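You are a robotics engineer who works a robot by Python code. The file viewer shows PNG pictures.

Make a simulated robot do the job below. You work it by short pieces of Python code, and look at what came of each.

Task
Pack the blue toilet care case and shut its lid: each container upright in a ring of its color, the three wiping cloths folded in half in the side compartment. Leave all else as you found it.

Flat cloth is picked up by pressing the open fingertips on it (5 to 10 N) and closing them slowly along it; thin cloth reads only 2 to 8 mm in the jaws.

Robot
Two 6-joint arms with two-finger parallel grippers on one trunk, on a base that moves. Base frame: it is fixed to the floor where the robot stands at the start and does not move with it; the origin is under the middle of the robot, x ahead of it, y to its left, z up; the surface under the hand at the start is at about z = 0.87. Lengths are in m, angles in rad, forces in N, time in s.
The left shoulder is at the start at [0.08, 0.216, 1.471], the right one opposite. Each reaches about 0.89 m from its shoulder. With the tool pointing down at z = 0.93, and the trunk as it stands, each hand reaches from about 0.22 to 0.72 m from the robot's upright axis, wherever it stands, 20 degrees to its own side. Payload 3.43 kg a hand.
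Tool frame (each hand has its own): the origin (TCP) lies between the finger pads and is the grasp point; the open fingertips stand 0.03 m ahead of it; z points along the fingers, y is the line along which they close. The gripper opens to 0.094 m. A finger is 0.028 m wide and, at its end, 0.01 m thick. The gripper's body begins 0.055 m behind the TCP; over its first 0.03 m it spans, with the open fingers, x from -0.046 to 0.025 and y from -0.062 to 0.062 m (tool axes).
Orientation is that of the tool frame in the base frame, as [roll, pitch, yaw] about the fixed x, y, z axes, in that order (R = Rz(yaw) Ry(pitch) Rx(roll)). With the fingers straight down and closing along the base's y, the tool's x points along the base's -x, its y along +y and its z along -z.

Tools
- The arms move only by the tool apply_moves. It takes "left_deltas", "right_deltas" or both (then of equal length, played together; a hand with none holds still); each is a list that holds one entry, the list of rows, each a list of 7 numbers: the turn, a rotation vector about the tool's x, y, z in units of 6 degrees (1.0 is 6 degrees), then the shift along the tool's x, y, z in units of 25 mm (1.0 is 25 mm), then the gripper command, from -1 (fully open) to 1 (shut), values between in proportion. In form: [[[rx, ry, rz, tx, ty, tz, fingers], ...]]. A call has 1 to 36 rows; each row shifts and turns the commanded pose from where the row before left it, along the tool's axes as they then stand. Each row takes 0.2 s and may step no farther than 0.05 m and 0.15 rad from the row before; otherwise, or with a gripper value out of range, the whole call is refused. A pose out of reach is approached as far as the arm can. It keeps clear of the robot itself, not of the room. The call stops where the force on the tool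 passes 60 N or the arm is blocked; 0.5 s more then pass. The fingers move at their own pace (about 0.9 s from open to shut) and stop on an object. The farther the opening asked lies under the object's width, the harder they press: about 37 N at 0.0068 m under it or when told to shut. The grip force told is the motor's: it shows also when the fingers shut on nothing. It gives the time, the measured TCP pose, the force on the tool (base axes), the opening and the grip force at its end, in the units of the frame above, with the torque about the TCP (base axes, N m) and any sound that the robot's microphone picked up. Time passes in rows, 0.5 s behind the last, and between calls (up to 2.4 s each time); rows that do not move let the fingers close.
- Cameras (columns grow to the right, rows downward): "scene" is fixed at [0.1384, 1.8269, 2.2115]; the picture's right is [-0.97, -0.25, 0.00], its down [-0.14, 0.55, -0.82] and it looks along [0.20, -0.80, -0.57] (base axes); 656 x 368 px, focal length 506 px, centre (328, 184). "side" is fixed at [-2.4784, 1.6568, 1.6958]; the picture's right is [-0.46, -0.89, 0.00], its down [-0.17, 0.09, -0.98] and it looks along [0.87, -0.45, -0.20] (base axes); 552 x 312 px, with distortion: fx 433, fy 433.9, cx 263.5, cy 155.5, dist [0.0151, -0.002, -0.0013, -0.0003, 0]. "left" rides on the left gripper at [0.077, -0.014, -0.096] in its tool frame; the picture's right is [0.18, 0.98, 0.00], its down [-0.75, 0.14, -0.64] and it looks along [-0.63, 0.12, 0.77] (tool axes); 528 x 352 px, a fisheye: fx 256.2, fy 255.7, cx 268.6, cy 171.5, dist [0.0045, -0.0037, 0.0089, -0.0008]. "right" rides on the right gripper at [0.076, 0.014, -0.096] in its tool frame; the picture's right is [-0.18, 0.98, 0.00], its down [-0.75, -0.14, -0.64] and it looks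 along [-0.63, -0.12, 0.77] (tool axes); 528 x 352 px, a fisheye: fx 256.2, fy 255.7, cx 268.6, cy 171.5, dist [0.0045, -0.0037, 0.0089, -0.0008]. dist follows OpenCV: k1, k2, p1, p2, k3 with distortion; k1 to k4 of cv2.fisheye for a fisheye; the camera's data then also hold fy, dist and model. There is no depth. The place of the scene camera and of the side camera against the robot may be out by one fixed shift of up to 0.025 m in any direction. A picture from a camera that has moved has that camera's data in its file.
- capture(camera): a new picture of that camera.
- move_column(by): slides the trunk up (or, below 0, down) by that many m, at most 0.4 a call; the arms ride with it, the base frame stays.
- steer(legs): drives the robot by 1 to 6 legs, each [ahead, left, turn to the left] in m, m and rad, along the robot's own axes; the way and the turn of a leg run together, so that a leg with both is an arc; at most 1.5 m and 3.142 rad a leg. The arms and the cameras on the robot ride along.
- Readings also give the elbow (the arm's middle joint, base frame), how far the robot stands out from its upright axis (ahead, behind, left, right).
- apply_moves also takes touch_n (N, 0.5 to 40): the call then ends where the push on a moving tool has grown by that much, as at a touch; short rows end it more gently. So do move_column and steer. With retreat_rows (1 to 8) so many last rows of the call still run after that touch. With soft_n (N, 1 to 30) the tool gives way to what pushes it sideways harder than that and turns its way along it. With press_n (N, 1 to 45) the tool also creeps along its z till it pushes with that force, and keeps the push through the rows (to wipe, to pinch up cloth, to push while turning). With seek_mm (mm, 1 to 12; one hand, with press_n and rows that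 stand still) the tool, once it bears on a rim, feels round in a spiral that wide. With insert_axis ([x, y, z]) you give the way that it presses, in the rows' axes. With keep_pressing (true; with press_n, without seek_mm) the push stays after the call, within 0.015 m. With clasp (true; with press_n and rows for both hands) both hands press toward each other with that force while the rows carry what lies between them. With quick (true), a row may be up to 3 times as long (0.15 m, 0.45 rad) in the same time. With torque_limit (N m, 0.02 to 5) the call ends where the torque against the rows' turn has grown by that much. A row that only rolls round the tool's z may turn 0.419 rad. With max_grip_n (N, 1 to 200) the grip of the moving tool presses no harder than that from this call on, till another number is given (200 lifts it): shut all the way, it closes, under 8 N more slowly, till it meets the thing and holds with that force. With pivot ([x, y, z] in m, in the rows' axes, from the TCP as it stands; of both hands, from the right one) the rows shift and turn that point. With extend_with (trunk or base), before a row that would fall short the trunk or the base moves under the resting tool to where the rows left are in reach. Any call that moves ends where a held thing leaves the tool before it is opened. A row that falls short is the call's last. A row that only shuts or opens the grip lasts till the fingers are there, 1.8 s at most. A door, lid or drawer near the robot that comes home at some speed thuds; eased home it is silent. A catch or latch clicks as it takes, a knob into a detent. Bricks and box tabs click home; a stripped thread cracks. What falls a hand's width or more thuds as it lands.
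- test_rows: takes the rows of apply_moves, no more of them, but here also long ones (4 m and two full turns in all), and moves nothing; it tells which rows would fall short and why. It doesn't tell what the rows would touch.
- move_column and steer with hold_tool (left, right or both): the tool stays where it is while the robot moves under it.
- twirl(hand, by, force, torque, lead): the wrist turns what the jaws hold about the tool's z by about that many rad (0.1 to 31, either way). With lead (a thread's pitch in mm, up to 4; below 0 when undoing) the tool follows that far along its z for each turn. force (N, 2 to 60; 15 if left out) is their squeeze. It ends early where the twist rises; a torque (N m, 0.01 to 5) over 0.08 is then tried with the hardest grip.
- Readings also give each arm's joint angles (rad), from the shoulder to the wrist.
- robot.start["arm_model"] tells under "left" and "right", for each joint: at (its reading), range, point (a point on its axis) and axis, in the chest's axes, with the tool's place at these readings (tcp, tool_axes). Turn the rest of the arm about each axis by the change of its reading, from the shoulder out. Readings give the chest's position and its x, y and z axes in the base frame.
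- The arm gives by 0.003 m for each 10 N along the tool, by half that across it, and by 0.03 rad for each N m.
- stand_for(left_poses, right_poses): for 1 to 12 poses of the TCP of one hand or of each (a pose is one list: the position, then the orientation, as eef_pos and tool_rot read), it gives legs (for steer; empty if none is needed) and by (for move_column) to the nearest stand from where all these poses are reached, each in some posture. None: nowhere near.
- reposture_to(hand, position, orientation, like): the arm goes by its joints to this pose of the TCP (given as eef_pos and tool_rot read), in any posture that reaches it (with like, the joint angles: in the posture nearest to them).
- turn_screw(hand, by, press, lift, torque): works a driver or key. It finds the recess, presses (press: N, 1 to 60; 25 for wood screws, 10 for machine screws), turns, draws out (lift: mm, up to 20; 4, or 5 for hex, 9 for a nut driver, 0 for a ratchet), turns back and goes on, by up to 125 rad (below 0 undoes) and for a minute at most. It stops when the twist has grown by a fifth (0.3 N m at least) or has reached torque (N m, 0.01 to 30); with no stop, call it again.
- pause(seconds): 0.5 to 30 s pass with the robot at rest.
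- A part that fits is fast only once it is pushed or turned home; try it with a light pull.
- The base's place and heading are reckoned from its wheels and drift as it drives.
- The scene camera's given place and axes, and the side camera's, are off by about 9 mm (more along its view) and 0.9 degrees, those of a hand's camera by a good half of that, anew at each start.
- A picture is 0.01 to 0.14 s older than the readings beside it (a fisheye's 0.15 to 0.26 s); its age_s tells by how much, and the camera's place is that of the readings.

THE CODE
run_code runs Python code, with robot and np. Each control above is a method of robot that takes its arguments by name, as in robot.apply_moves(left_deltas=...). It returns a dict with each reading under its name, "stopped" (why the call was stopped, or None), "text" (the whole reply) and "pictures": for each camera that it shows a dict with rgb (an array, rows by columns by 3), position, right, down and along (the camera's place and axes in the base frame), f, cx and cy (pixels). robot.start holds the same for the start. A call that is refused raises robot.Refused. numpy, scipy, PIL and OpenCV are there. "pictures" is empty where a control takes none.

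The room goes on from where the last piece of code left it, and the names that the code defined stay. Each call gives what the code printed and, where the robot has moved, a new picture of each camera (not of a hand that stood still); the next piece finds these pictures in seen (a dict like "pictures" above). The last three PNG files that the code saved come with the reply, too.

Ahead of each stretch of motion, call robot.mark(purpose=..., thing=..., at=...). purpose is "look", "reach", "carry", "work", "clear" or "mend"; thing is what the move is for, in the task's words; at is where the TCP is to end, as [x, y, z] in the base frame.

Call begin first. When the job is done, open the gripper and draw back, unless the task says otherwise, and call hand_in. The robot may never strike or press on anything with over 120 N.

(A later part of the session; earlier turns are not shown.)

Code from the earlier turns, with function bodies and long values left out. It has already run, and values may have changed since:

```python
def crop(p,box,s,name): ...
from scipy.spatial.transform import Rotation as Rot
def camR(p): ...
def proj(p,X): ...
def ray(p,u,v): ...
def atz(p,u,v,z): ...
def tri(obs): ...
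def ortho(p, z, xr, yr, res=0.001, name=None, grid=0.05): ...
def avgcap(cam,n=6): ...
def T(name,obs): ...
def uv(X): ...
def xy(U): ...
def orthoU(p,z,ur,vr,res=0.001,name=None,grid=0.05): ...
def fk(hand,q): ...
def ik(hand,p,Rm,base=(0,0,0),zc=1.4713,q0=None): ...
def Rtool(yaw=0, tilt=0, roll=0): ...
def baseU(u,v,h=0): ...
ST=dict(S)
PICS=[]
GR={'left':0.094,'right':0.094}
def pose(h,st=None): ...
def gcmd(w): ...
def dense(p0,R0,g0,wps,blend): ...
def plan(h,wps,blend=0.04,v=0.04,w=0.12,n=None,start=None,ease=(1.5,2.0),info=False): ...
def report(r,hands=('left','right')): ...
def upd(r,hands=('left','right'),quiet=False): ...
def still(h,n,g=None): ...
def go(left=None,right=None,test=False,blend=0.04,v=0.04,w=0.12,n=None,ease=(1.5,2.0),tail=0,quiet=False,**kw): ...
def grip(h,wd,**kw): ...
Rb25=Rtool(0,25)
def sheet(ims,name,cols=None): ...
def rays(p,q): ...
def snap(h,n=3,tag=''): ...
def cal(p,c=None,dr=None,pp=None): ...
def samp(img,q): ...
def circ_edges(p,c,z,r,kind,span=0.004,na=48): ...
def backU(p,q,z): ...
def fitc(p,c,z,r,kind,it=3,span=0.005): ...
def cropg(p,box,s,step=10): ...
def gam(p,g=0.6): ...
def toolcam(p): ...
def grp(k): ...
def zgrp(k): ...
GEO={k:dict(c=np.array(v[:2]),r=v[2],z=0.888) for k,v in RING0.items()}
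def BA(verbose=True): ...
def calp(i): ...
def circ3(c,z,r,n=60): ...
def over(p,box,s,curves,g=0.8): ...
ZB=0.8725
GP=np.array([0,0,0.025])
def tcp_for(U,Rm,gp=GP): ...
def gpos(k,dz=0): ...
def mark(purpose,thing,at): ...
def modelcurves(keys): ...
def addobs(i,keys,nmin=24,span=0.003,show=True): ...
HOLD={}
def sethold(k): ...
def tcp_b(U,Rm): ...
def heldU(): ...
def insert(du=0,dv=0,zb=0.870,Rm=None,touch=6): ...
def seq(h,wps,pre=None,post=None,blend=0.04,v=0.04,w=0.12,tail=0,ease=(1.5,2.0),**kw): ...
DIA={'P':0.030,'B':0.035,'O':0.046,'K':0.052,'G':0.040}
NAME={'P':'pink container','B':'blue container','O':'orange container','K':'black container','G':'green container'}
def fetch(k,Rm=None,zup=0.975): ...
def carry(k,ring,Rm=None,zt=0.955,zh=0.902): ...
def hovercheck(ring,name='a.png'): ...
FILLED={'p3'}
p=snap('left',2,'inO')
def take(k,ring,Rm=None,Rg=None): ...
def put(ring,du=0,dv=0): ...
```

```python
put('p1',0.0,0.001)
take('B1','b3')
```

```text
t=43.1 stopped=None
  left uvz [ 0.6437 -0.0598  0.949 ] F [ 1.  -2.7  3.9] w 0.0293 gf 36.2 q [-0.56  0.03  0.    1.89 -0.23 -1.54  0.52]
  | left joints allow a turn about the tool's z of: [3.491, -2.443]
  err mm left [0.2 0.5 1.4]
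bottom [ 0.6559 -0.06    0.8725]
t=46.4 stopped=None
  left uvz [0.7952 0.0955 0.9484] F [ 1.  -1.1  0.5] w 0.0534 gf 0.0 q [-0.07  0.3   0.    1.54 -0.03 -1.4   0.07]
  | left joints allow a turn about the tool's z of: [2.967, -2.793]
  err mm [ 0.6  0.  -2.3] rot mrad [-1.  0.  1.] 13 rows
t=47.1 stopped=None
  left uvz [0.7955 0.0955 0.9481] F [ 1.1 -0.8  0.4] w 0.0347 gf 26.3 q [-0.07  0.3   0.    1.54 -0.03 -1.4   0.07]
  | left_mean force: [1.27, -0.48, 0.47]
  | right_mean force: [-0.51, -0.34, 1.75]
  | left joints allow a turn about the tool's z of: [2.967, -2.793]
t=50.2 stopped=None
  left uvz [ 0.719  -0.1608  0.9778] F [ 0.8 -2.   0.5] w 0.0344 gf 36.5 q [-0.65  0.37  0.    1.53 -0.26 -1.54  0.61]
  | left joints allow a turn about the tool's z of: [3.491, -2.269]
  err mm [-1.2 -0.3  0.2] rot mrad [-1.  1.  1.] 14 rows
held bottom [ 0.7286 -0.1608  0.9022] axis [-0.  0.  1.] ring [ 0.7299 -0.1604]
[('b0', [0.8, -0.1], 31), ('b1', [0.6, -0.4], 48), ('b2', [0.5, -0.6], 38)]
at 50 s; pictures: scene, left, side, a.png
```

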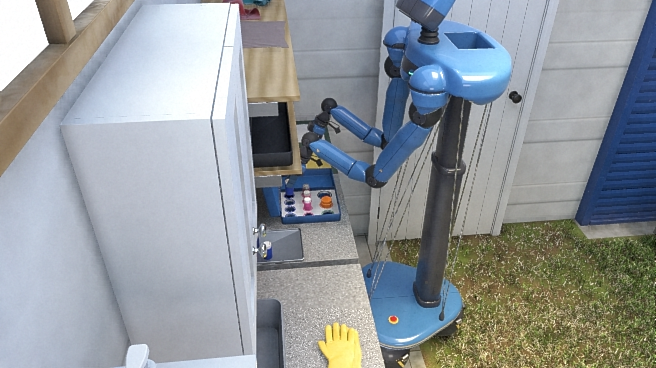

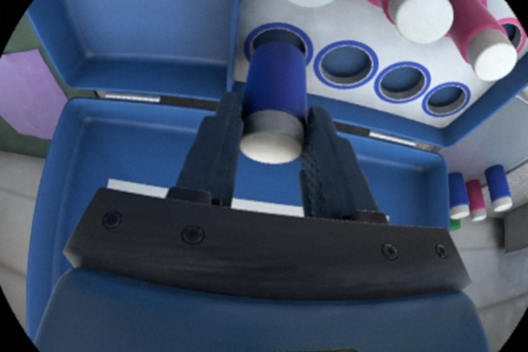

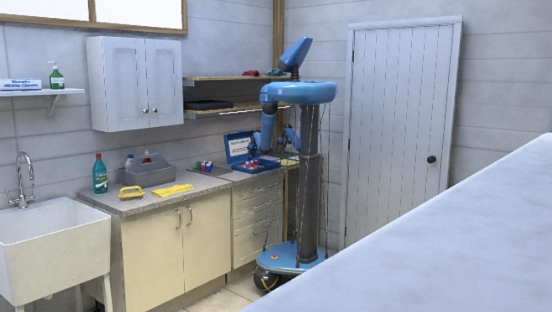

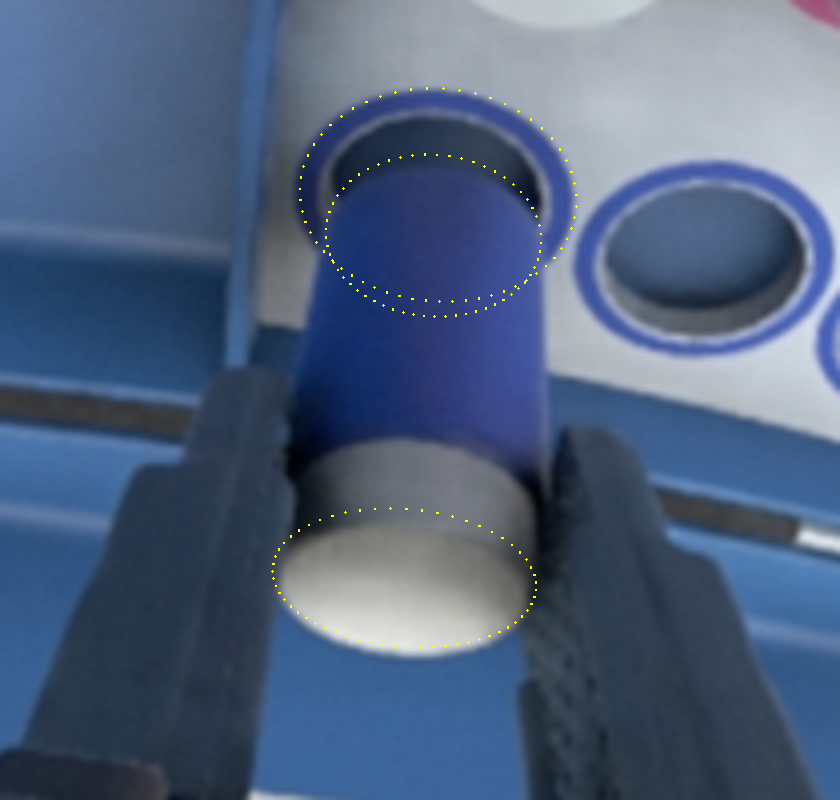

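```python
put('b3',0.0003,0.0)
take('B2','b2')
```

```text
t=51.8 stopped=None
  left uvz [ 0.7194 -0.161   0.948 ] F [ 2.  -1.8  2.6] w 0.0344 gf 36.5 q [-0.65  0.35  0.    1.46 -0.26 -1.46  0.63]
  | left joints allow a turn about the tool's z of: [3.491, -2.269]
  err mm left [ 0.2 -0.2  1.4]
bottom [ 0.7293 -0.1611  0.8724]
t=56.1 stopped=None
  left uvz [0.8188 0.2129 0.9502] F [-0.7 -1.6  0.1] w 0.0514 gf 0.1 q [ 0.17  0.39  0.    1.42  0.07 -1.37 -0.18]
  | left joints allow a turn about the tool's z of: [2.793, -3.142]
  err mm [ 1.4 -0.1 -0.5] rot mrad [ 5.  1. -5.] 17 rows
t=57.7 stopped=None
  left uvz [0.8191 0.213  0.9502] F [-0.5 -1.5  0.3] w 0.0344 gf 36.7 q [ 0.17  0.39  0.    1.41  0.07 -1.37 -0.18]
  | left_mean force: [0.07, -1.67, 0.33]
  | right_mean force: [-0.93, 0.06, 1.12]
  | left joints allow a turn about the tool's z of: [2.793, -3.142]
t=61.0 stopped=None
  left uvz [ 0.7197 -0.1106  0.9809] F [ 0.5 -1.  -0.1] w 0.0344 gf 36.9 q [-0.56  0.29  0.    1.65 -0.22 -1.57  0.51]
  | left joints allow a turn about the tool's z of: [3.491, -2.443]
  err mm [-1.2 -0.6  1.2] rot mrad [-1.  0. -2.] 15 rows
held bottom [ 0.7286 -0.1111  0.9032] axis [-0.001  0.007  1.   ] ring [ 0.7298 -0.1103]
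[('b0', [1.6, 0.4], 33), ('b1', [1.5, -0.1], 43)]
at 61 s; pictures: scene, left, side, a.png
```

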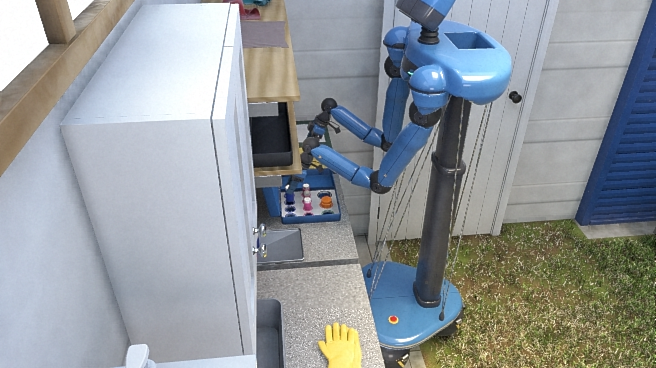

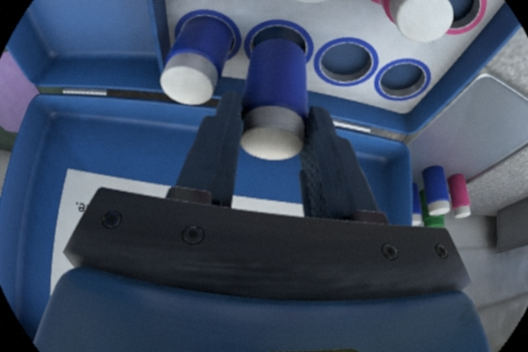

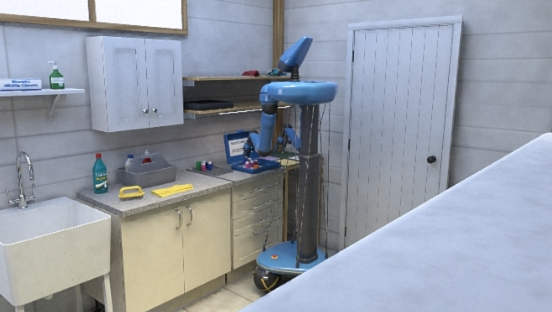

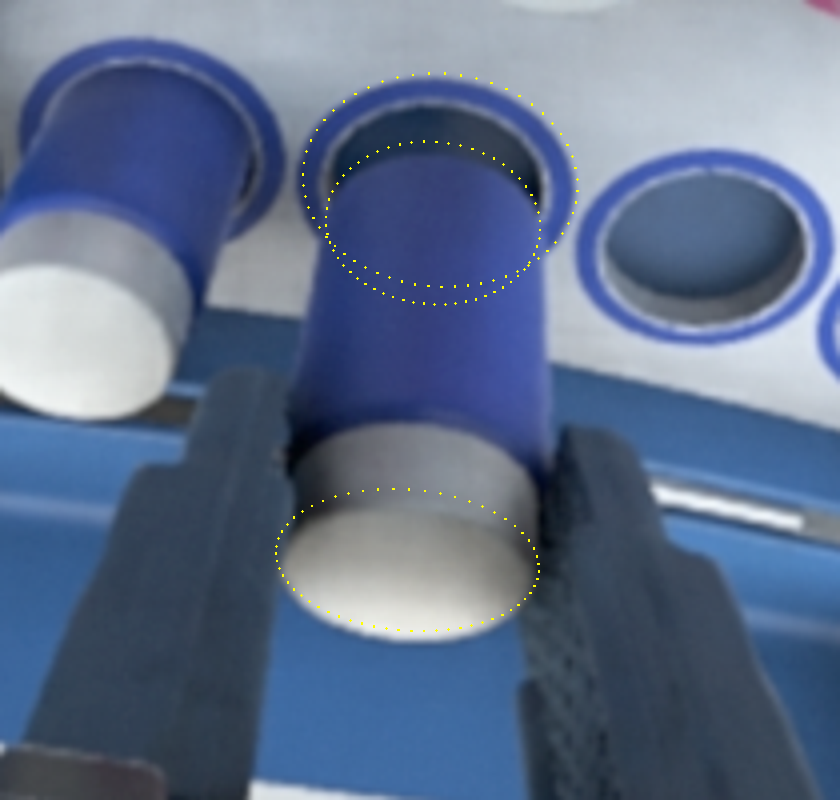

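```python
put('b2',0.0008,0.0005)
take('B3','b1')
```

```text
t=63.1 stopped=stopped in row 6 (left hand): the force on the tool changed by as much as was asked; the commanded pose now lies on the row's line, as far along as the tool got
  left uvz [ 0.7209 -0.1095  0.9499] F [ 0.3 -1.9 -0.2] w 0.0344 gf 36.5 q [-0.56  0.28  0.    1.58 -0.22 -1.48  0.53]
  | left joints allow a turn about the tool's z of: [3.491, -2.443]
  | stopped in row 6 (left hand): the force on the tool changed by as much as was asked; the commanded pose now lies on the row's line, as far along as the tool got
  err mm left [0.5 0.6 1.2]
bottom [ 0.7297 -0.1099  0.8722]
t=67.1 stopped=None
  left uvz [0.8652 0.1555 0.9505] F [ 0.5 -2.8  0.4] w 0.0514 gf 0.1 q [ 0.05  0.51  0.    1.23  0.02 -1.3  -0.05]
  | left joints allow a turn about the tool's z of: [2.967, -2.967]
  err mm [-0.8  0.7 -0.2] rot mrad [0. 0. 2.] 16 rows
t=67.8 stopped=None
  left uvz [0.8653 0.1554 0.9501] F [ 0.3 -2.9  0.4] w 0.0343 gf 25.6 q [ 0.05  0.51  0.    1.22  0.02 -1.29 -0.05]
  | left_mean force: [1.36, -2.61, 0.43]
  | right_mean force: [-0.4, -1.04, 1.37]
  | left joints allow a turn about the tool's z of: [2.967, -2.967]
t=71.0 stopped=None
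  left uvz [ 0.7181 -0.0598  0.9799] F [-0.2 -3.5 -0.3] w 0.0341 gf 36.5 q [-0.46  0.22  0.    1.75 -0.19 -1.58  0.42]
  | left joints allow a turn about the tool's z of: [3.316, -2.443]
  err mm [-0.3 -0.1  0.3] rot mrad [-0.  1.  1.] 14 rows
held bottom [ 0.7291 -0.0605  0.9023] axis [0.001 0.001 1.   ] ring [ 0.7296 -0.0604]
[]
at 71 s; pictures: scene, left, side, a.png
```

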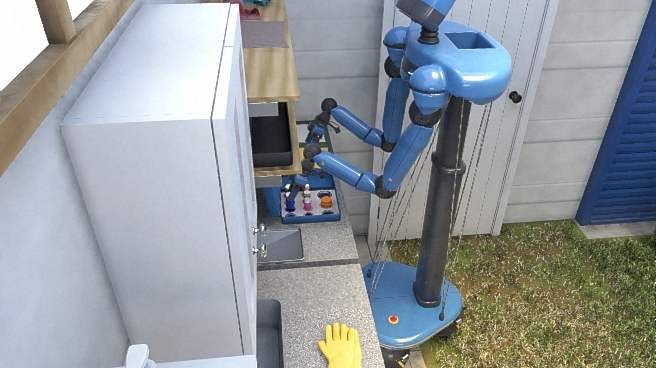

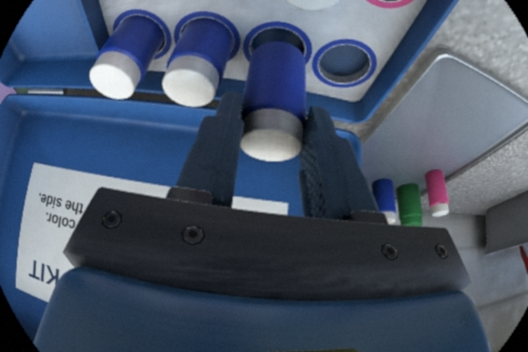

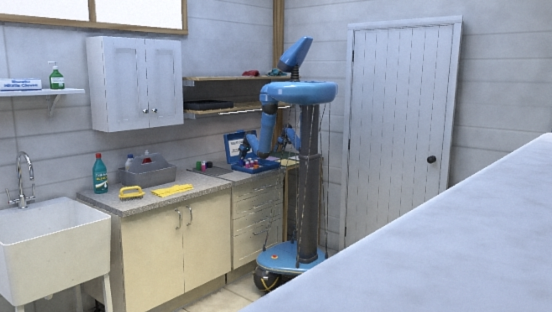

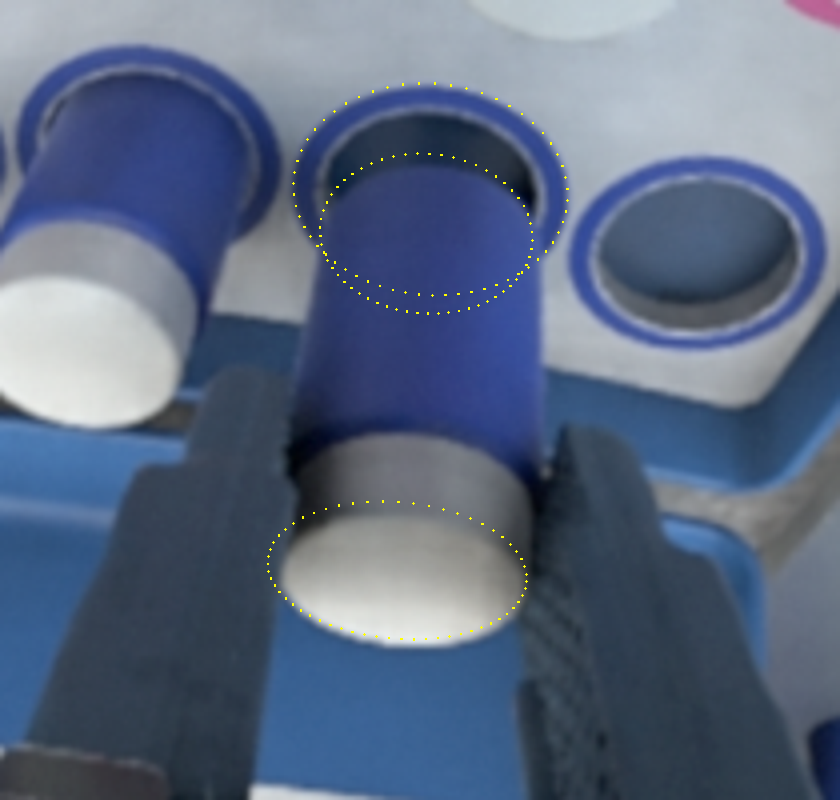

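```python
put('b1',-0.0003,-0.0004)
def gpos(k,dz=0): g=GEO[k]; return np.array([*g['c'],g['z']-0.010+dz])
take('P4','p0')
```

```text
t=72.6 stopped=None
  left uvz [ 0.7177 -0.0598  0.9501] F [ 0.3 -1.6  1.3] w 0.0341 gf 36.1 q [-0.46  0.2   0.    1.68 -0.19 -1.49  0.44]
  | left joints allow a turn about the tool's z of: [3.316, -2.443]
  err mm left [-0.   0.4  1.5]
bottom [ 0.7291 -0.0604  0.8725]
t=76.5 stopped=None
  left uvz [0.8726 0.2166 0.9491] F [ 0.1 -2.7  0. ] w 0.0491 gf 0.0 q [ 0.16  0.56  0.    1.14  0.08 -1.26 -0.18]
  | left joints allow a turn about the tool's z of: [2.793, -3.142]
  err mm [ 0.4 -1.1 -2.6] rot mrad [-1.  0. -4.] 16 rows
t=77.3 stopped=None
  left uvz [0.8729 0.2166 0.9498] F [-0.1 -3.1 -0.5] w 0.0295 gf 27.6 q [ 0.16  0.56  0.    1.14  0.08 -1.26 -0.18]
  | left_mean force: [1.0, -2.75, -0.23]
  | right_mean force: [-0.33, -0.55, 1.35]
  | left joints allow a turn about the tool's z of: [2.793, -3.142]
t=80.6 stopped=None
  left uvz [ 0.6453 -0.0121  0.9792] F [ 0.7 -2.3  1. ] w 0.0293 gf 36.5 q [-0.43 -0.    0.    2.03 -0.18 -1.63  0.38]
  | left joints allow a turn about the tool's z of: [3.316, -2.618]
  err mm [ 0.3 -0.3 -0.1] rot mrad [1. 3. 4.] 15 rows
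held bottom [ 0.6548 -0.0105  0.9019] axis [ 0.003 -0.005  1.   ] ring [ 0.6548 -0.0103]
[]
at 81 s; pictures: scene, left, side, a.png
```

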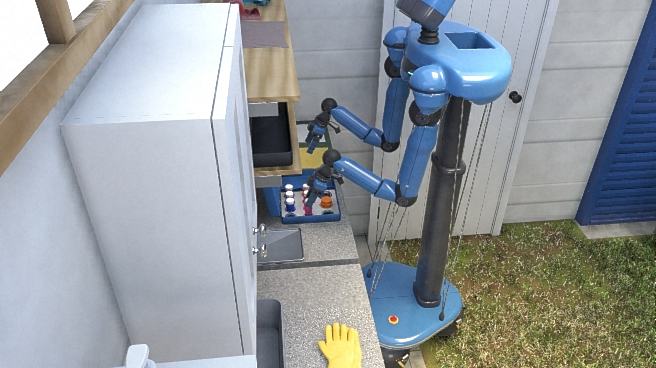

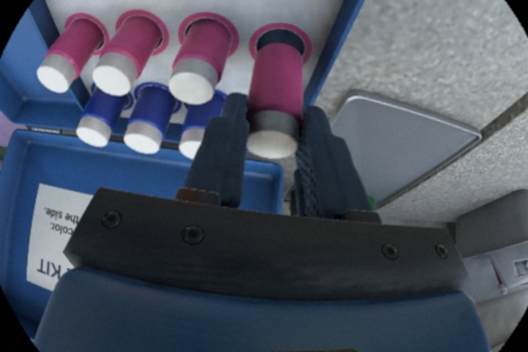

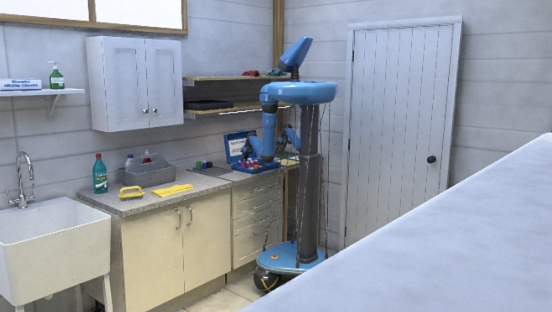

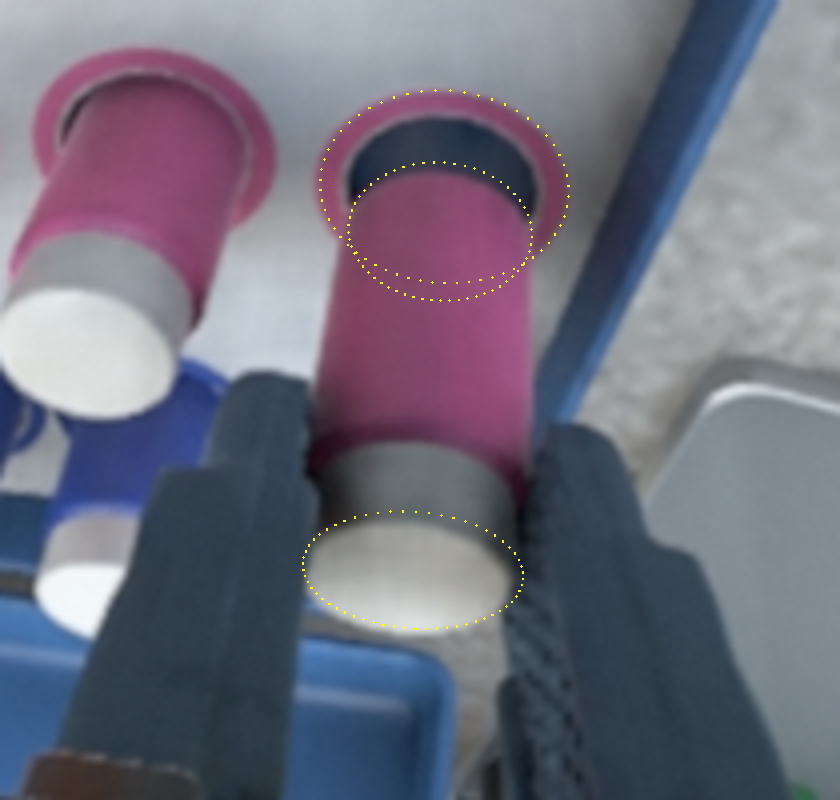

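```python
print([(i,p['tag']) for i,p in enumerate(PICS)])
ims=[]
for i,p in enumerate(PICS):
    if p['tag'] in('atB3','atP4','atB1','atB2','driven','lowered') and p['hand']=='left':
        pc=calp(i); c=proj(pc,xy([0.94,0.15,0.92])); box=(int(c[0])-75,int(c[1])-50,int(c[0])+75,int(c[1])+45)
        ims.append(over(pc,box,5,modelcurves(['K','G','B4'])+[circ3(GEO['K']['c'],ZB,0.026),circ3(GEO['G']['c'],ZB,0.02),circ3(GEO['B4']['c'],ZB,0.0175)],g=0.55))
sheet(ims,'a.png',2)
```

```text
[(0, 'start'), (1, 'start'), (2, 'predrive'), (3, 'predrive'), (4, 'driven'), (5, 'driven'), (6, 'lowered'), (7, 'lowered'), (8, 'preP1'), (9, 'gripP1'), (10, 'hoverP1'), (11, 'inP1'), (12, 'atO'), (13, 'hoverO'), (14, 'inO'), (15, 'atP2'), (16, 'hoverP2'), (17, 'inP2'), (18, 'atP3'), (19, 'hoverP3'), (20, 'inP3'), (21, 'atB1'), (22, 'hoverB1'), (23, 'inB1'), (24, 'atB2'), (25, 'hoverB2'), (26, 'inB2'), (27, 'atB3'), (28, 'hoverB3'), (29, 'inB3'), (30, 'atP4'), (31, 'hoverP4')]
at 81 s; pictures: a.png
```

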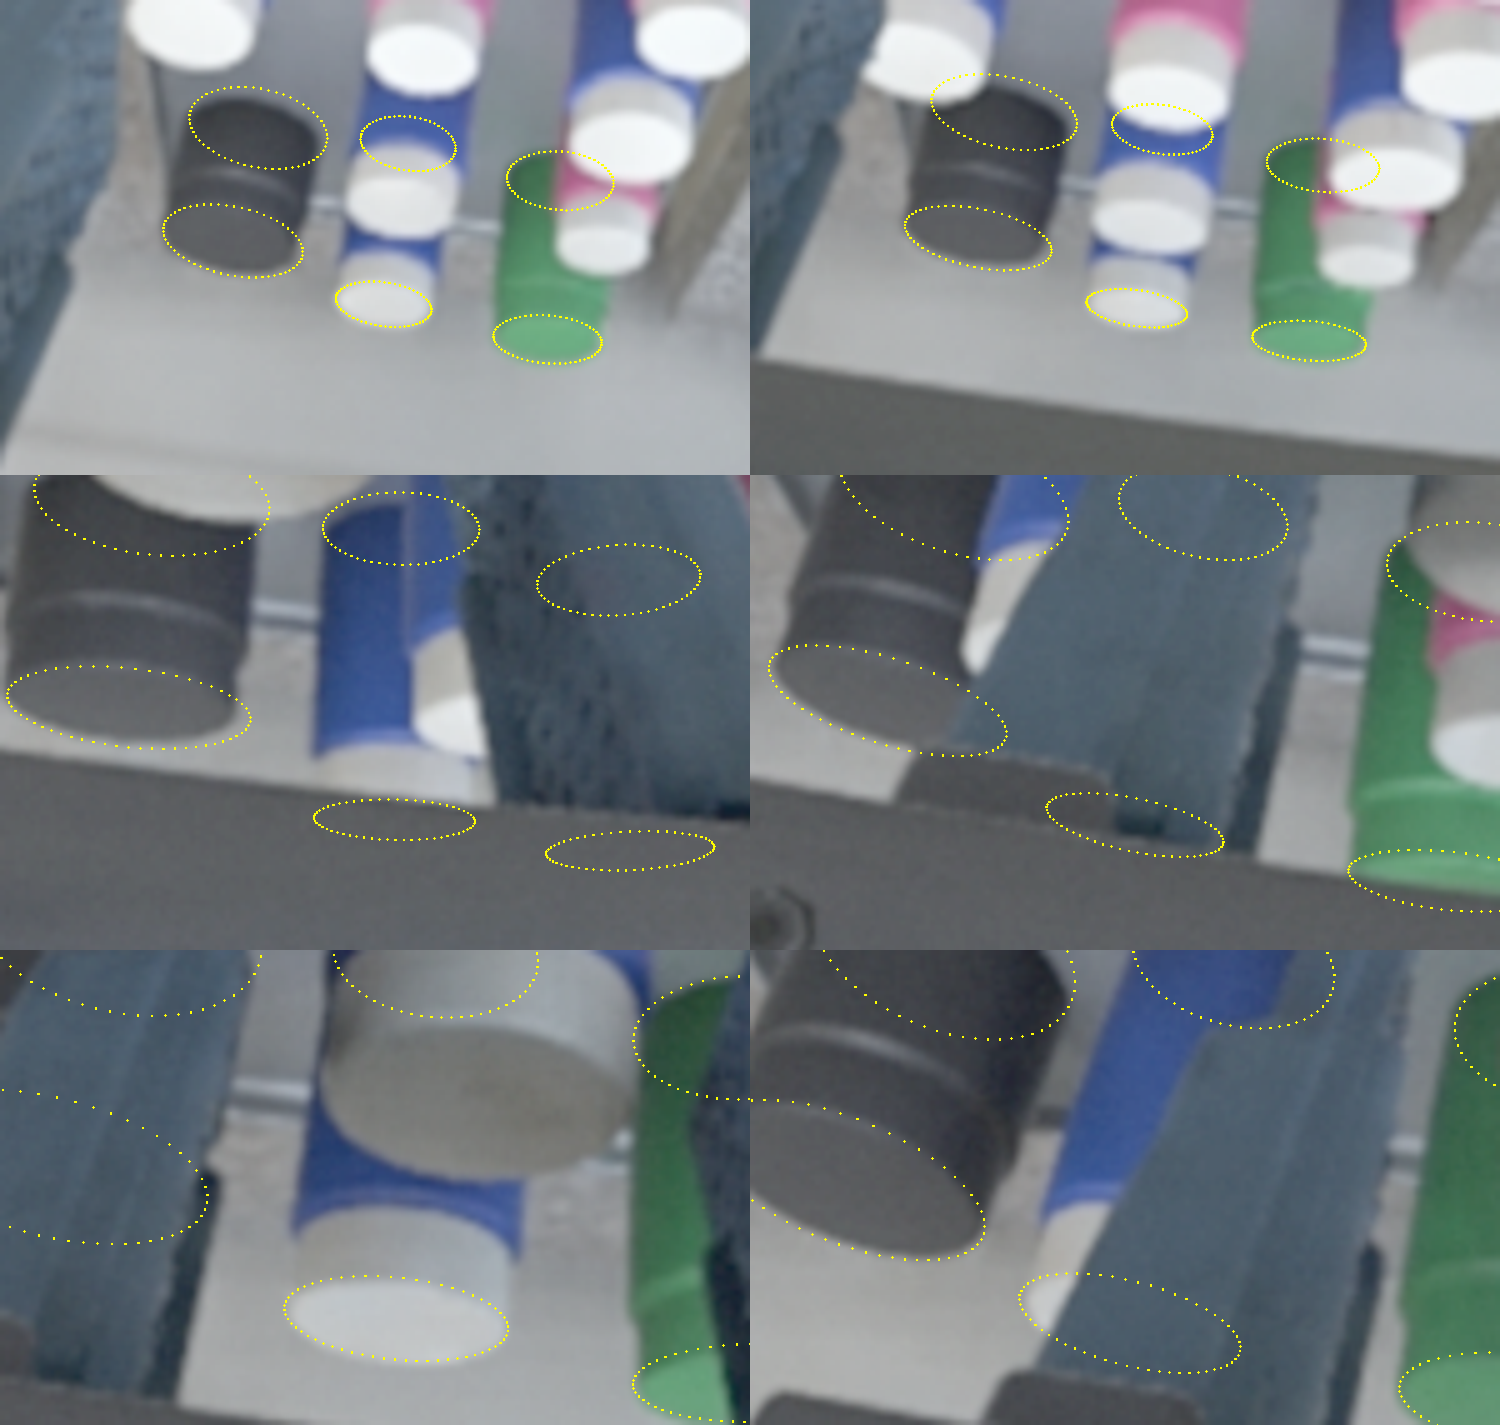

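```python
GEO['K'].update(c=np.array([0.946,0.0982]),r=0.0245,z=0.9205)
CMDP={'left':None,'right':None}
def cpose(h): return CMDP[h] if CMDP[h] is not None else pose(h)
def setcmd(h,wps,r,R0):
    Rl=R0
    for w_ in wps:
        if len(w_)>1 and w_[1] is not None: Rl=w_[1]
    CMDP[h]=None if r['stopped'] else (np.array(wps[-1][0],float),Rl)
    return Rl
def go(left=None,right=None,test=False,blend=0.04,v=0.04,w=0.12,n=None,ease=(1.5,2.0),tail=0,quiet=False,pre=None,post=None,**kw):
    d={h:x for h,x in (('left',left),('right',right)) if x is not None}
    G0=dict(GR)
    if pre is not None:
        for h in d: GR[h]=pre
    N=n or max(plan(h,x,blend,v,w,ease=ease,info=True,start=cpose(h)) for h,x in d.items())
    args={}; gs={}
    for h,x in d.items():
        rows,gs[h]=plan(h,x,blend,v,w,n=N,ease=ease,start=cpose(h)); rows=(still(h,1,pre) if pre is not None else [])+rows+still(h,tail,gs[h])
        if post is not None: rows+=still(h,1,post); gs[h]=post
        args[h+'_deltas']=[rows]
    if test:
        GR.update(G0); r=robot.test_rows(**args); print(N,r['text']); return r
    R0={h:cpose(h)[1] for h in d}
    r=robot.apply_moves(**args,**kw); GR.update(gs); upd(r,tuple(d),quiet)
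    for h,x in d.items():
        Rl=setcmd(h,x,r,R0[h])
        if any(k in kw for k in('press_n','soft_n')): CMDP[h]=None
        if not quiet: print('  err mm',h,np.round(1000*uv(pose(h)[0]-x[-1][0]),1),'rot mrad',np.round(1000*uv(Rot.from_matrix(pose(h)[1]@Rl.T).as_rotvec()),0),len(rows),'rows')
    return r
def seq(h,wps,**kw): return go(**{h:wps},**kw)
def insert(du=0,dv=0,zb=0.870,touch=6):
    t,Rt=cpose('left'); B,_=heldU()
    sh=xy([du,dv,0]); wps=[(t+sh+[0,0,zb-B[2]],Rt)]
    if np.hypot(du,dv)>0.0004: wps=[(t+sh+[0,0,min(-0.001,0.895-B[2])],Rt)]+wps
    r=go(left=wps,v=0.006,blend=0.002,ease=(0.5,0.5),touch_n=touch); print('bottom',np.round(heldU()[0],4)); return r
DEPTH={'B4':0.0045,'G':0.009}; EXTRA={'B4':0.011}
def gpos(k,dz=0): g=GEO[k]; return np.array([*g['c'],g['z']-DEPTH.get(k,0.011)+dz])
def fetch(k,Rm=None,zup=0.975):
    Rm=Rb25 if Rm is None else Rm
    t,Rt=cpose('left'); G=uv(t+Rt@GP); old=HOLD['k']; g=gpos(k); wo=DIA[k[0]]+EXTRA.get(k,0.018)
    mark('reach',NAME[k[0]],tcp_for(g,Rm))
    wps=[(t+[0,0,zup-G[2]],Rt,DIA[old[0]]+0.007)]; bl=[0.02]
    if g[0]>0.76: wps.append((tcp_for([min(0.745,g[0]),max(g[1]-0.03,0.10),zup+0.005],Rm),Rm,wo)); bl.append(0.06)
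    wps+=[(tcp_for([g[0],g[1],zup+0.003],Rm),Rm,wo),(tcp_for(g,Rm),Rm,wo)]; bl.append(0.02)
    return seq('left',wps,pre=DIA[old[0]]+0.007,blend=bl,tail=1,ease=(1.5,3))
put('p0',0.0,0.0)
take('B4','b0')
```

```text
t=82.3 stopped=None
  left uvz [ 0.6454 -0.012   0.9497] F [ 1.4 -1.5  2.8] w 0.0293 gf 36.3 q [-0.43 -0.03  0.    1.96 -0.18 -1.53  0.4 ]
  | left joints allow a turn about the tool's z of: [3.316, -2.618]
  err mm left [0.2 0.2 1.4] rot mrad [ 0. -7. -0.] 6 rows
bottom [ 0.6555 -0.0104  0.8724]
t=85.9 stopped=None
  left uvz [0.9303 0.1549 0.9581] F [ 0.8 -1.6  0.4] w 0.0463 gf 0.1 q [ 0.04  0.76  0.    0.81  0.02 -1.13 -0.05]
  | left joints allow a turn about the tool's z of: [2.967, -2.967]
  err mm left [0.5 0.1 0.9] rot mrad [ 0. -2. -1.] 16 rows
t=86.9 stopped=None
  left uvz [0.9295 0.1549 0.9576] F [ 0.7 -2.1  1. ] w 0.0307 gf 17.2 q [ 0.04  0.75  0.    0.81  0.02 -1.13 -0.05]
  | left_mean force: [1.33, -1.49, 0.73]
  | right_mean force: [0.06, -0.06, 1.16]
  | left joints allow a turn about the tool's z of: [2.967, -2.967]
t=90.1 stopped=None
  left uvz [ 0.7189 -0.0102  0.9865] F [-0.2 -1.7  0.7] w 0.0305 gf 16.8 q [-0.35  0.18  0.    1.83 -0.14 -1.59  0.31]
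  | left joints allow a turn about the tool's z of: [3.316, -2.618]
  err mm left [ 0.2 -0.  -0.6] rot mrad [-0.  0. -4.] 14 rows
held bottom [ 0.7296 -0.0104  0.9014] axis [ 0. -0.  1.] ring [ 0.7295 -0.0103]
[]
at 90 s; pictures: scene, left, side, a.png
```

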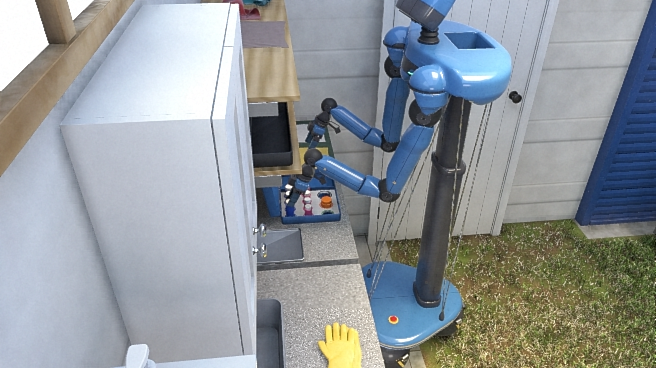

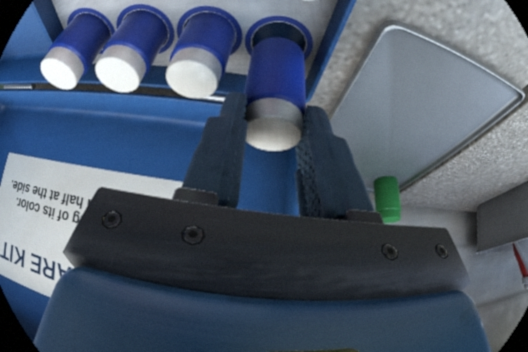

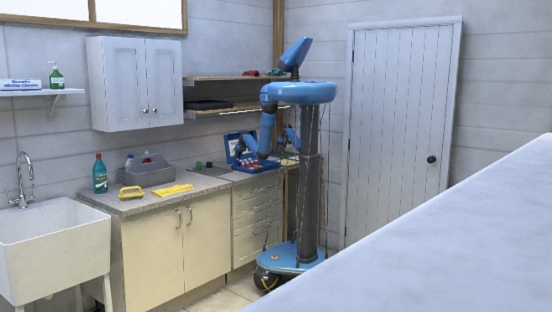

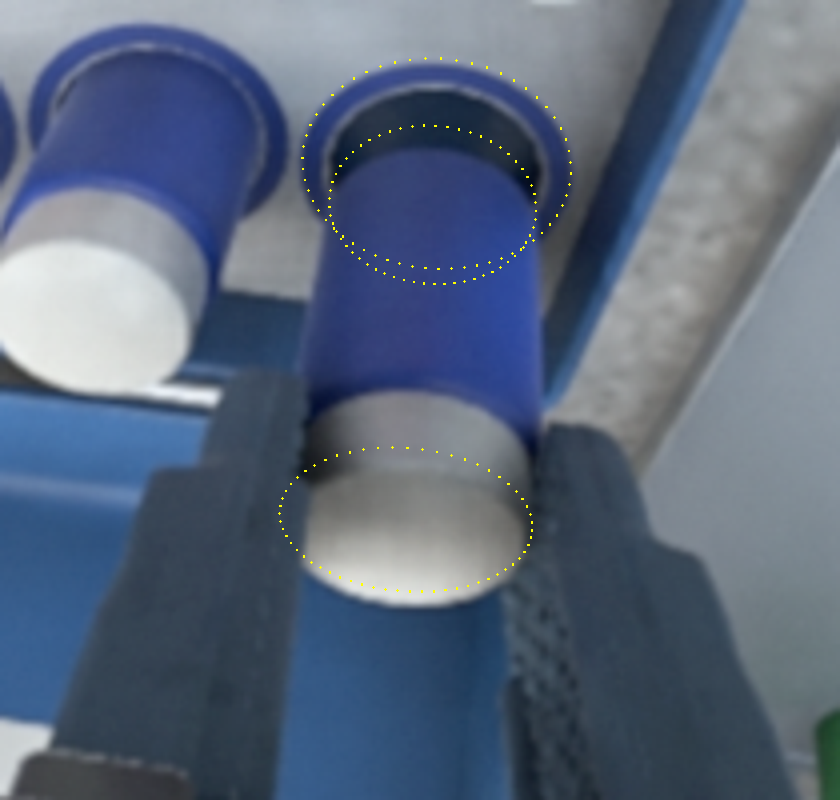

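```python
put('b0',-0.0021,0.0)
crop(PICS[-1],(150,0,400,230),3,'a.png')
def Ryaw(a,tilt=25): return Rot.from_euler('z',np.radians(a)).as_matrix()@Rtool(0,tilt)
b=(0.1934,-0.0276,0.358)
for a in(-50,-65,-80):
    for z in(0.91,0.99):
        q,e,pts=ik('left',tcp_for([0.573,-0.151,z],Ryaw(a)),Ryaw(a),b,1.4214); print(a,z,np.round(q,2),round(e,4))
for k in 'KG':
    q,e,pts=ik('left',tcp_for(gpos(k),Rb25),Rb25,b,1.4214); print(k,np.round(q,2),round(e,4),np.round(uv(pts[3]),3))
print(ST['chest position'])
```

```text
t=91.8 stopped=None
  left uvz [ 0.7166 -0.0097  0.9577] F [ 2.5 -2.9  3. ] w 0.0305 gf 17.4 q [-0.35  0.15  0.    1.77 -0.14 -1.5   0.32]
  | left joints allow a turn about the tool's z of: [3.316, -2.618]
  err mm left [-0.   0.5  1. ] rot mrad [ 0. -6. -1.] 6 rows
bottom [ 0.7279 -0.0098  0.8727]
-50 0.91 [-0.67 -0.06  0.    1.94  0.09 -1.45 -0.21] 0.0
-50 0.99 [-0.67  0.01  0.    2.13  0.09 -1.71 -0.18] 0.0
-65 0.91 [-0.6  -0.03  0.    1.91  0.22 -1.5  -0.52] 0.0
-65 0.99 [-0.6   0.04  0.    2.1   0.23 -1.75 -0.46] 0.0
-80 0.91 [-0.54  0.01  0.    1.86  0.33 -1.58 -0.81] 0.0
-80 0.99 [-0.54  0.08  0.    2.05  0.34 -1.82 -0.73] 0.0
K [-0.05  0.82  0.    0.59 -0.02 -0.98  0.05] 0.0 [0.541 0.112 1.203]
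G [ 0.14  0.85  0.    0.61  0.07 -1.03 -0.17] 0.0 [0.544 0.168 1.211]
[0.1923, -0.0246, 1.4215]
at 92 s; pictures: scene, left, side, a.png
```

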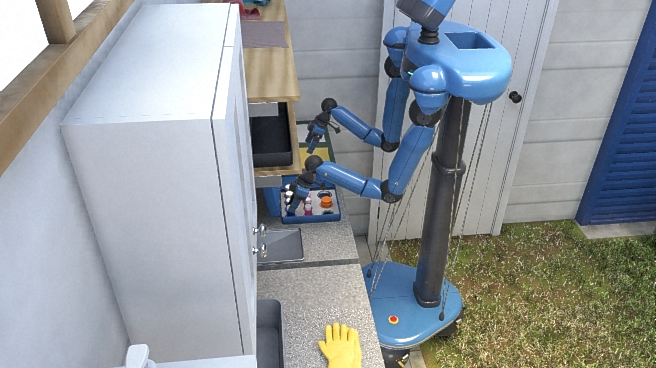

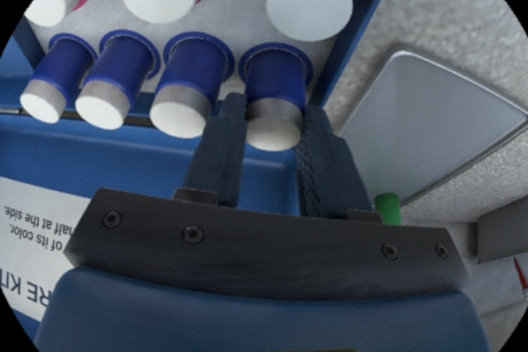

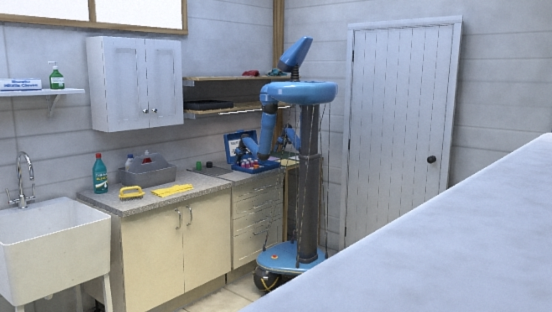

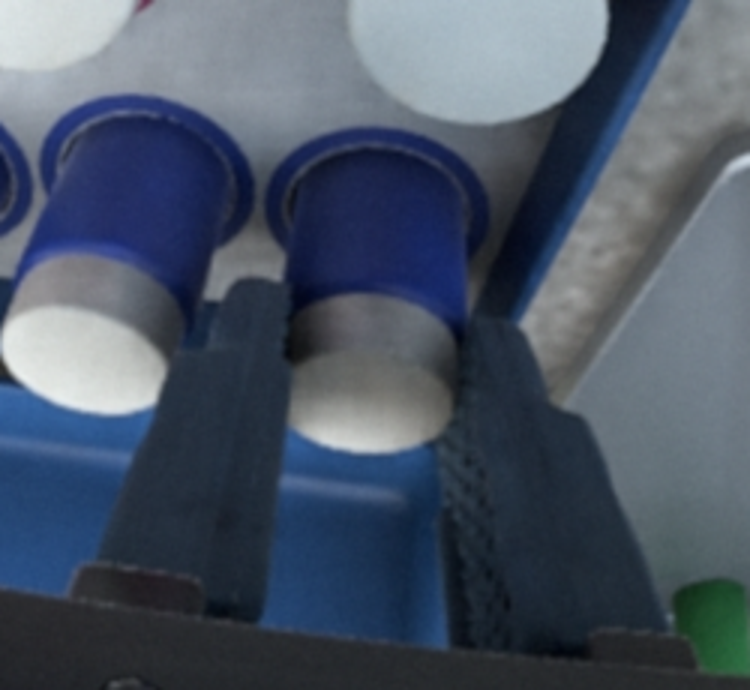

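```python
DEPTH['K']=0.0085; EXTRA['K']=0.014
def carry(k,ring,Rm=None,zt=0.955,zh=0.902,Rmid=None):
    sethold(k); t,Rt=cpose('left'); Rm=Rb25 if Rm is None else Rm; c=GEO[k]['c']; d=GEO[ring]['c']
    mark('carry',NAME[k[0]],tcp_b([*d,ZB],Rm)); Rmid=Rb25 if Rmid is None else Rmid
    wps=[(t+[0,0,0.05],Rt),(tcp_b([0.68,0.10,zt],Rmid),Rmid),(tcp_b([*d,zt-0.008],Rm),Rm),(tcp_b([*d,zh],Rm),Rm)]
    return seq('left',wps,blend=[0.03,0.07,0.025],tail=1,ease=(1.5,3))
r=fetch('K',Ryaw(-10)); assert not r['stopped']
p=snap('left',2,'atK'); over(cal(p),(150,0,400,200),3.5,modelcurves(['K'])+[circ3(GEO['K']['c'],ZB,0.026)],g=0.55).save('b.png')
r=grip('left',0.042); assert abs(r['left_grip_width']-0.051)<0.004
r=carry('K','k',Ryaw(-65),Rmid=Ryaw(-25)); hovercheck('k');
```

```text
t=95.5 stopped=None
  left uvz [0.9354 0.1002 0.9347] F [ 0.1 -1.6  1.6] w 0.0665 gf 0.1 q [-0.02  0.82  0.    0.62  0.08 -1.01 -0.18]
  | left joints allow a turn about the tool's z of: [2.793, -3.142]
  err mm left [-0.2  0.2  0. ] rot mrad [ 2.  1. -1.] 14 rows
t=96.2 stopped=None
  left uvz [0.9356 0.1004 0.9342] F [-0.  -1.8  1.4] w 0.0509 gf 31.2 q [-0.02  0.82  0.    0.62  0.08 -1.   -0.18]
  | left_mean force: [0.67, -1.6, 1.47]
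  | right_mean force: [-0.18, -1.19, 0.41]
  | left joints allow a turn about the tool's z of: [2.793, -3.142]
t=100.2 stopped=None
  left uvz [ 0.5686 -0.1396  0.9633] F [ 0.2 -2.5  0.4] w 0.0509 gf 30.4 q [-0.59 -0.02  0.    1.99  0.22 -1.59 -0.5 ]
  | left joints allow a turn about the tool's z of: [2.443, -3.491]
  err mm left [-0.4  1.  -0.4] rot mrad [-1. -1. -2.] 19 rows
held bottom [ 0.5729 -0.1496  0.9016] axis [-0.     0.003  1.   ] ring [ 0.5733 -0.1505]
[]
at 100 s; pictures: scene, left, side, b.png, a.png
```

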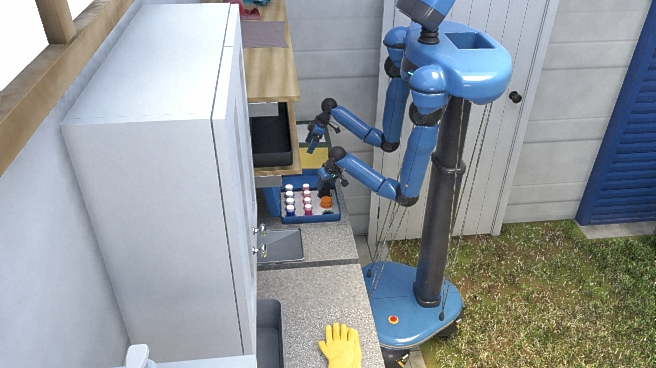

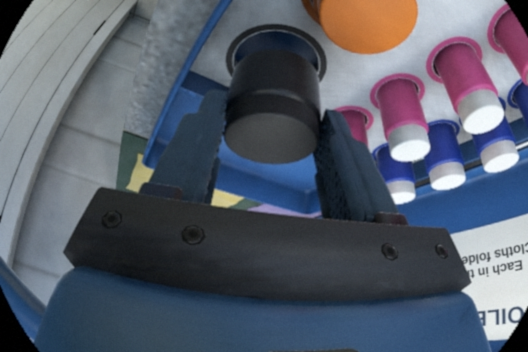

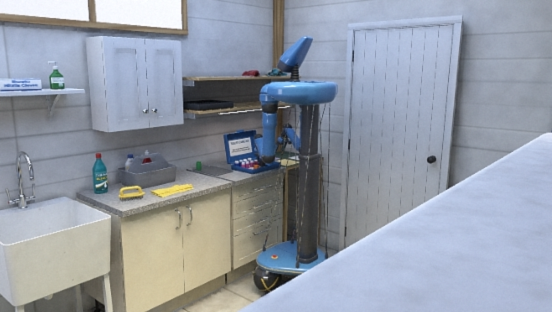

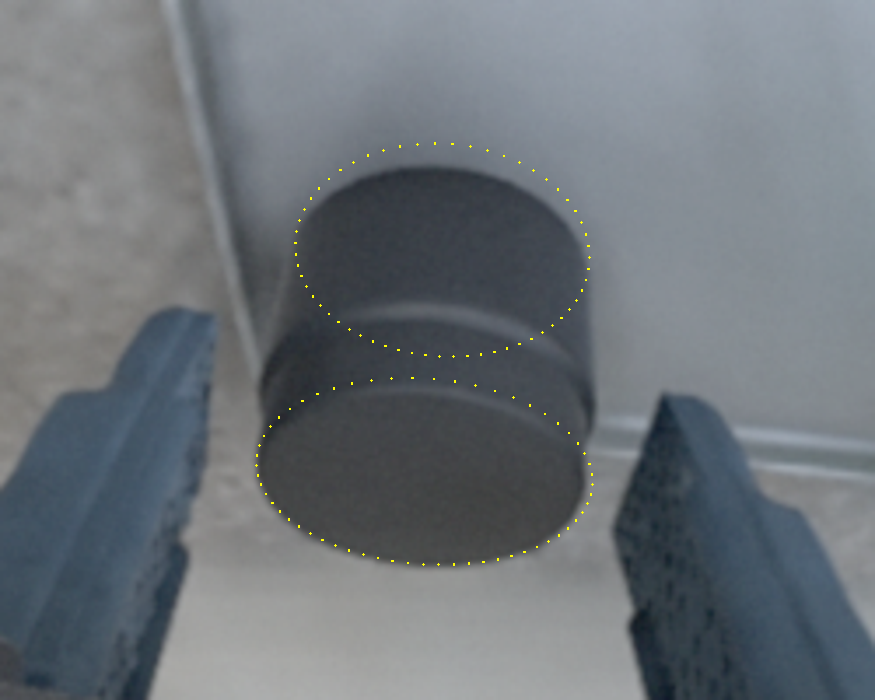

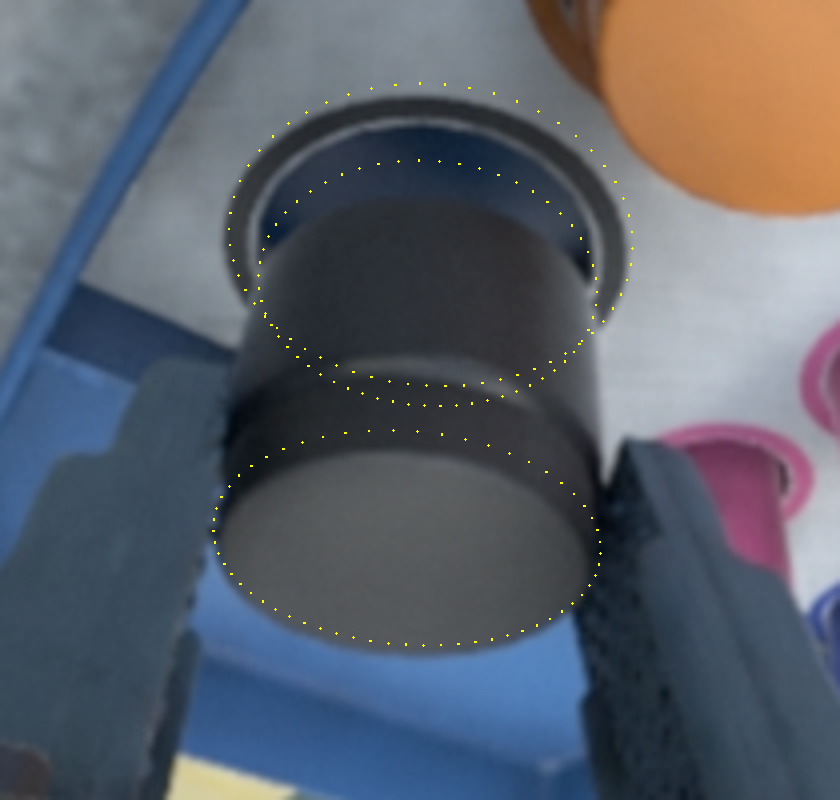

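```python
put('k',-0.0014,0.001)
crop(PICS[-1],(150,0,400,230),3,'a.png')
```

```text
t=102.3 stopped=stopped in row 6 (left hand): the force on the tool changed by as much as was asked; the commanded pose now lies on the row's line, as far along as the tool got
  left uvz [ 0.5673 -0.1388  0.9342] F [-1.  -2.1  2.1] w 0.0509 gf 31.2 q [-0.59 -0.04  0.    1.92  0.22 -1.5  -0.52]
  | left joints allow a turn about the tool's z of: [2.443, -3.491]
  | stopped in row 6 (left hand): the force on the tool changed by as much as was asked; the commanded pose now lies on the row's line, as far along as the tool got
  err mm left [-0.3  0.8  1.1] rot mrad [-3. -2. -2.] 6 rows
bottom [ 0.5716 -0.1489  0.8726]
at 102 s; pictures: scene, left, side, a.png
```

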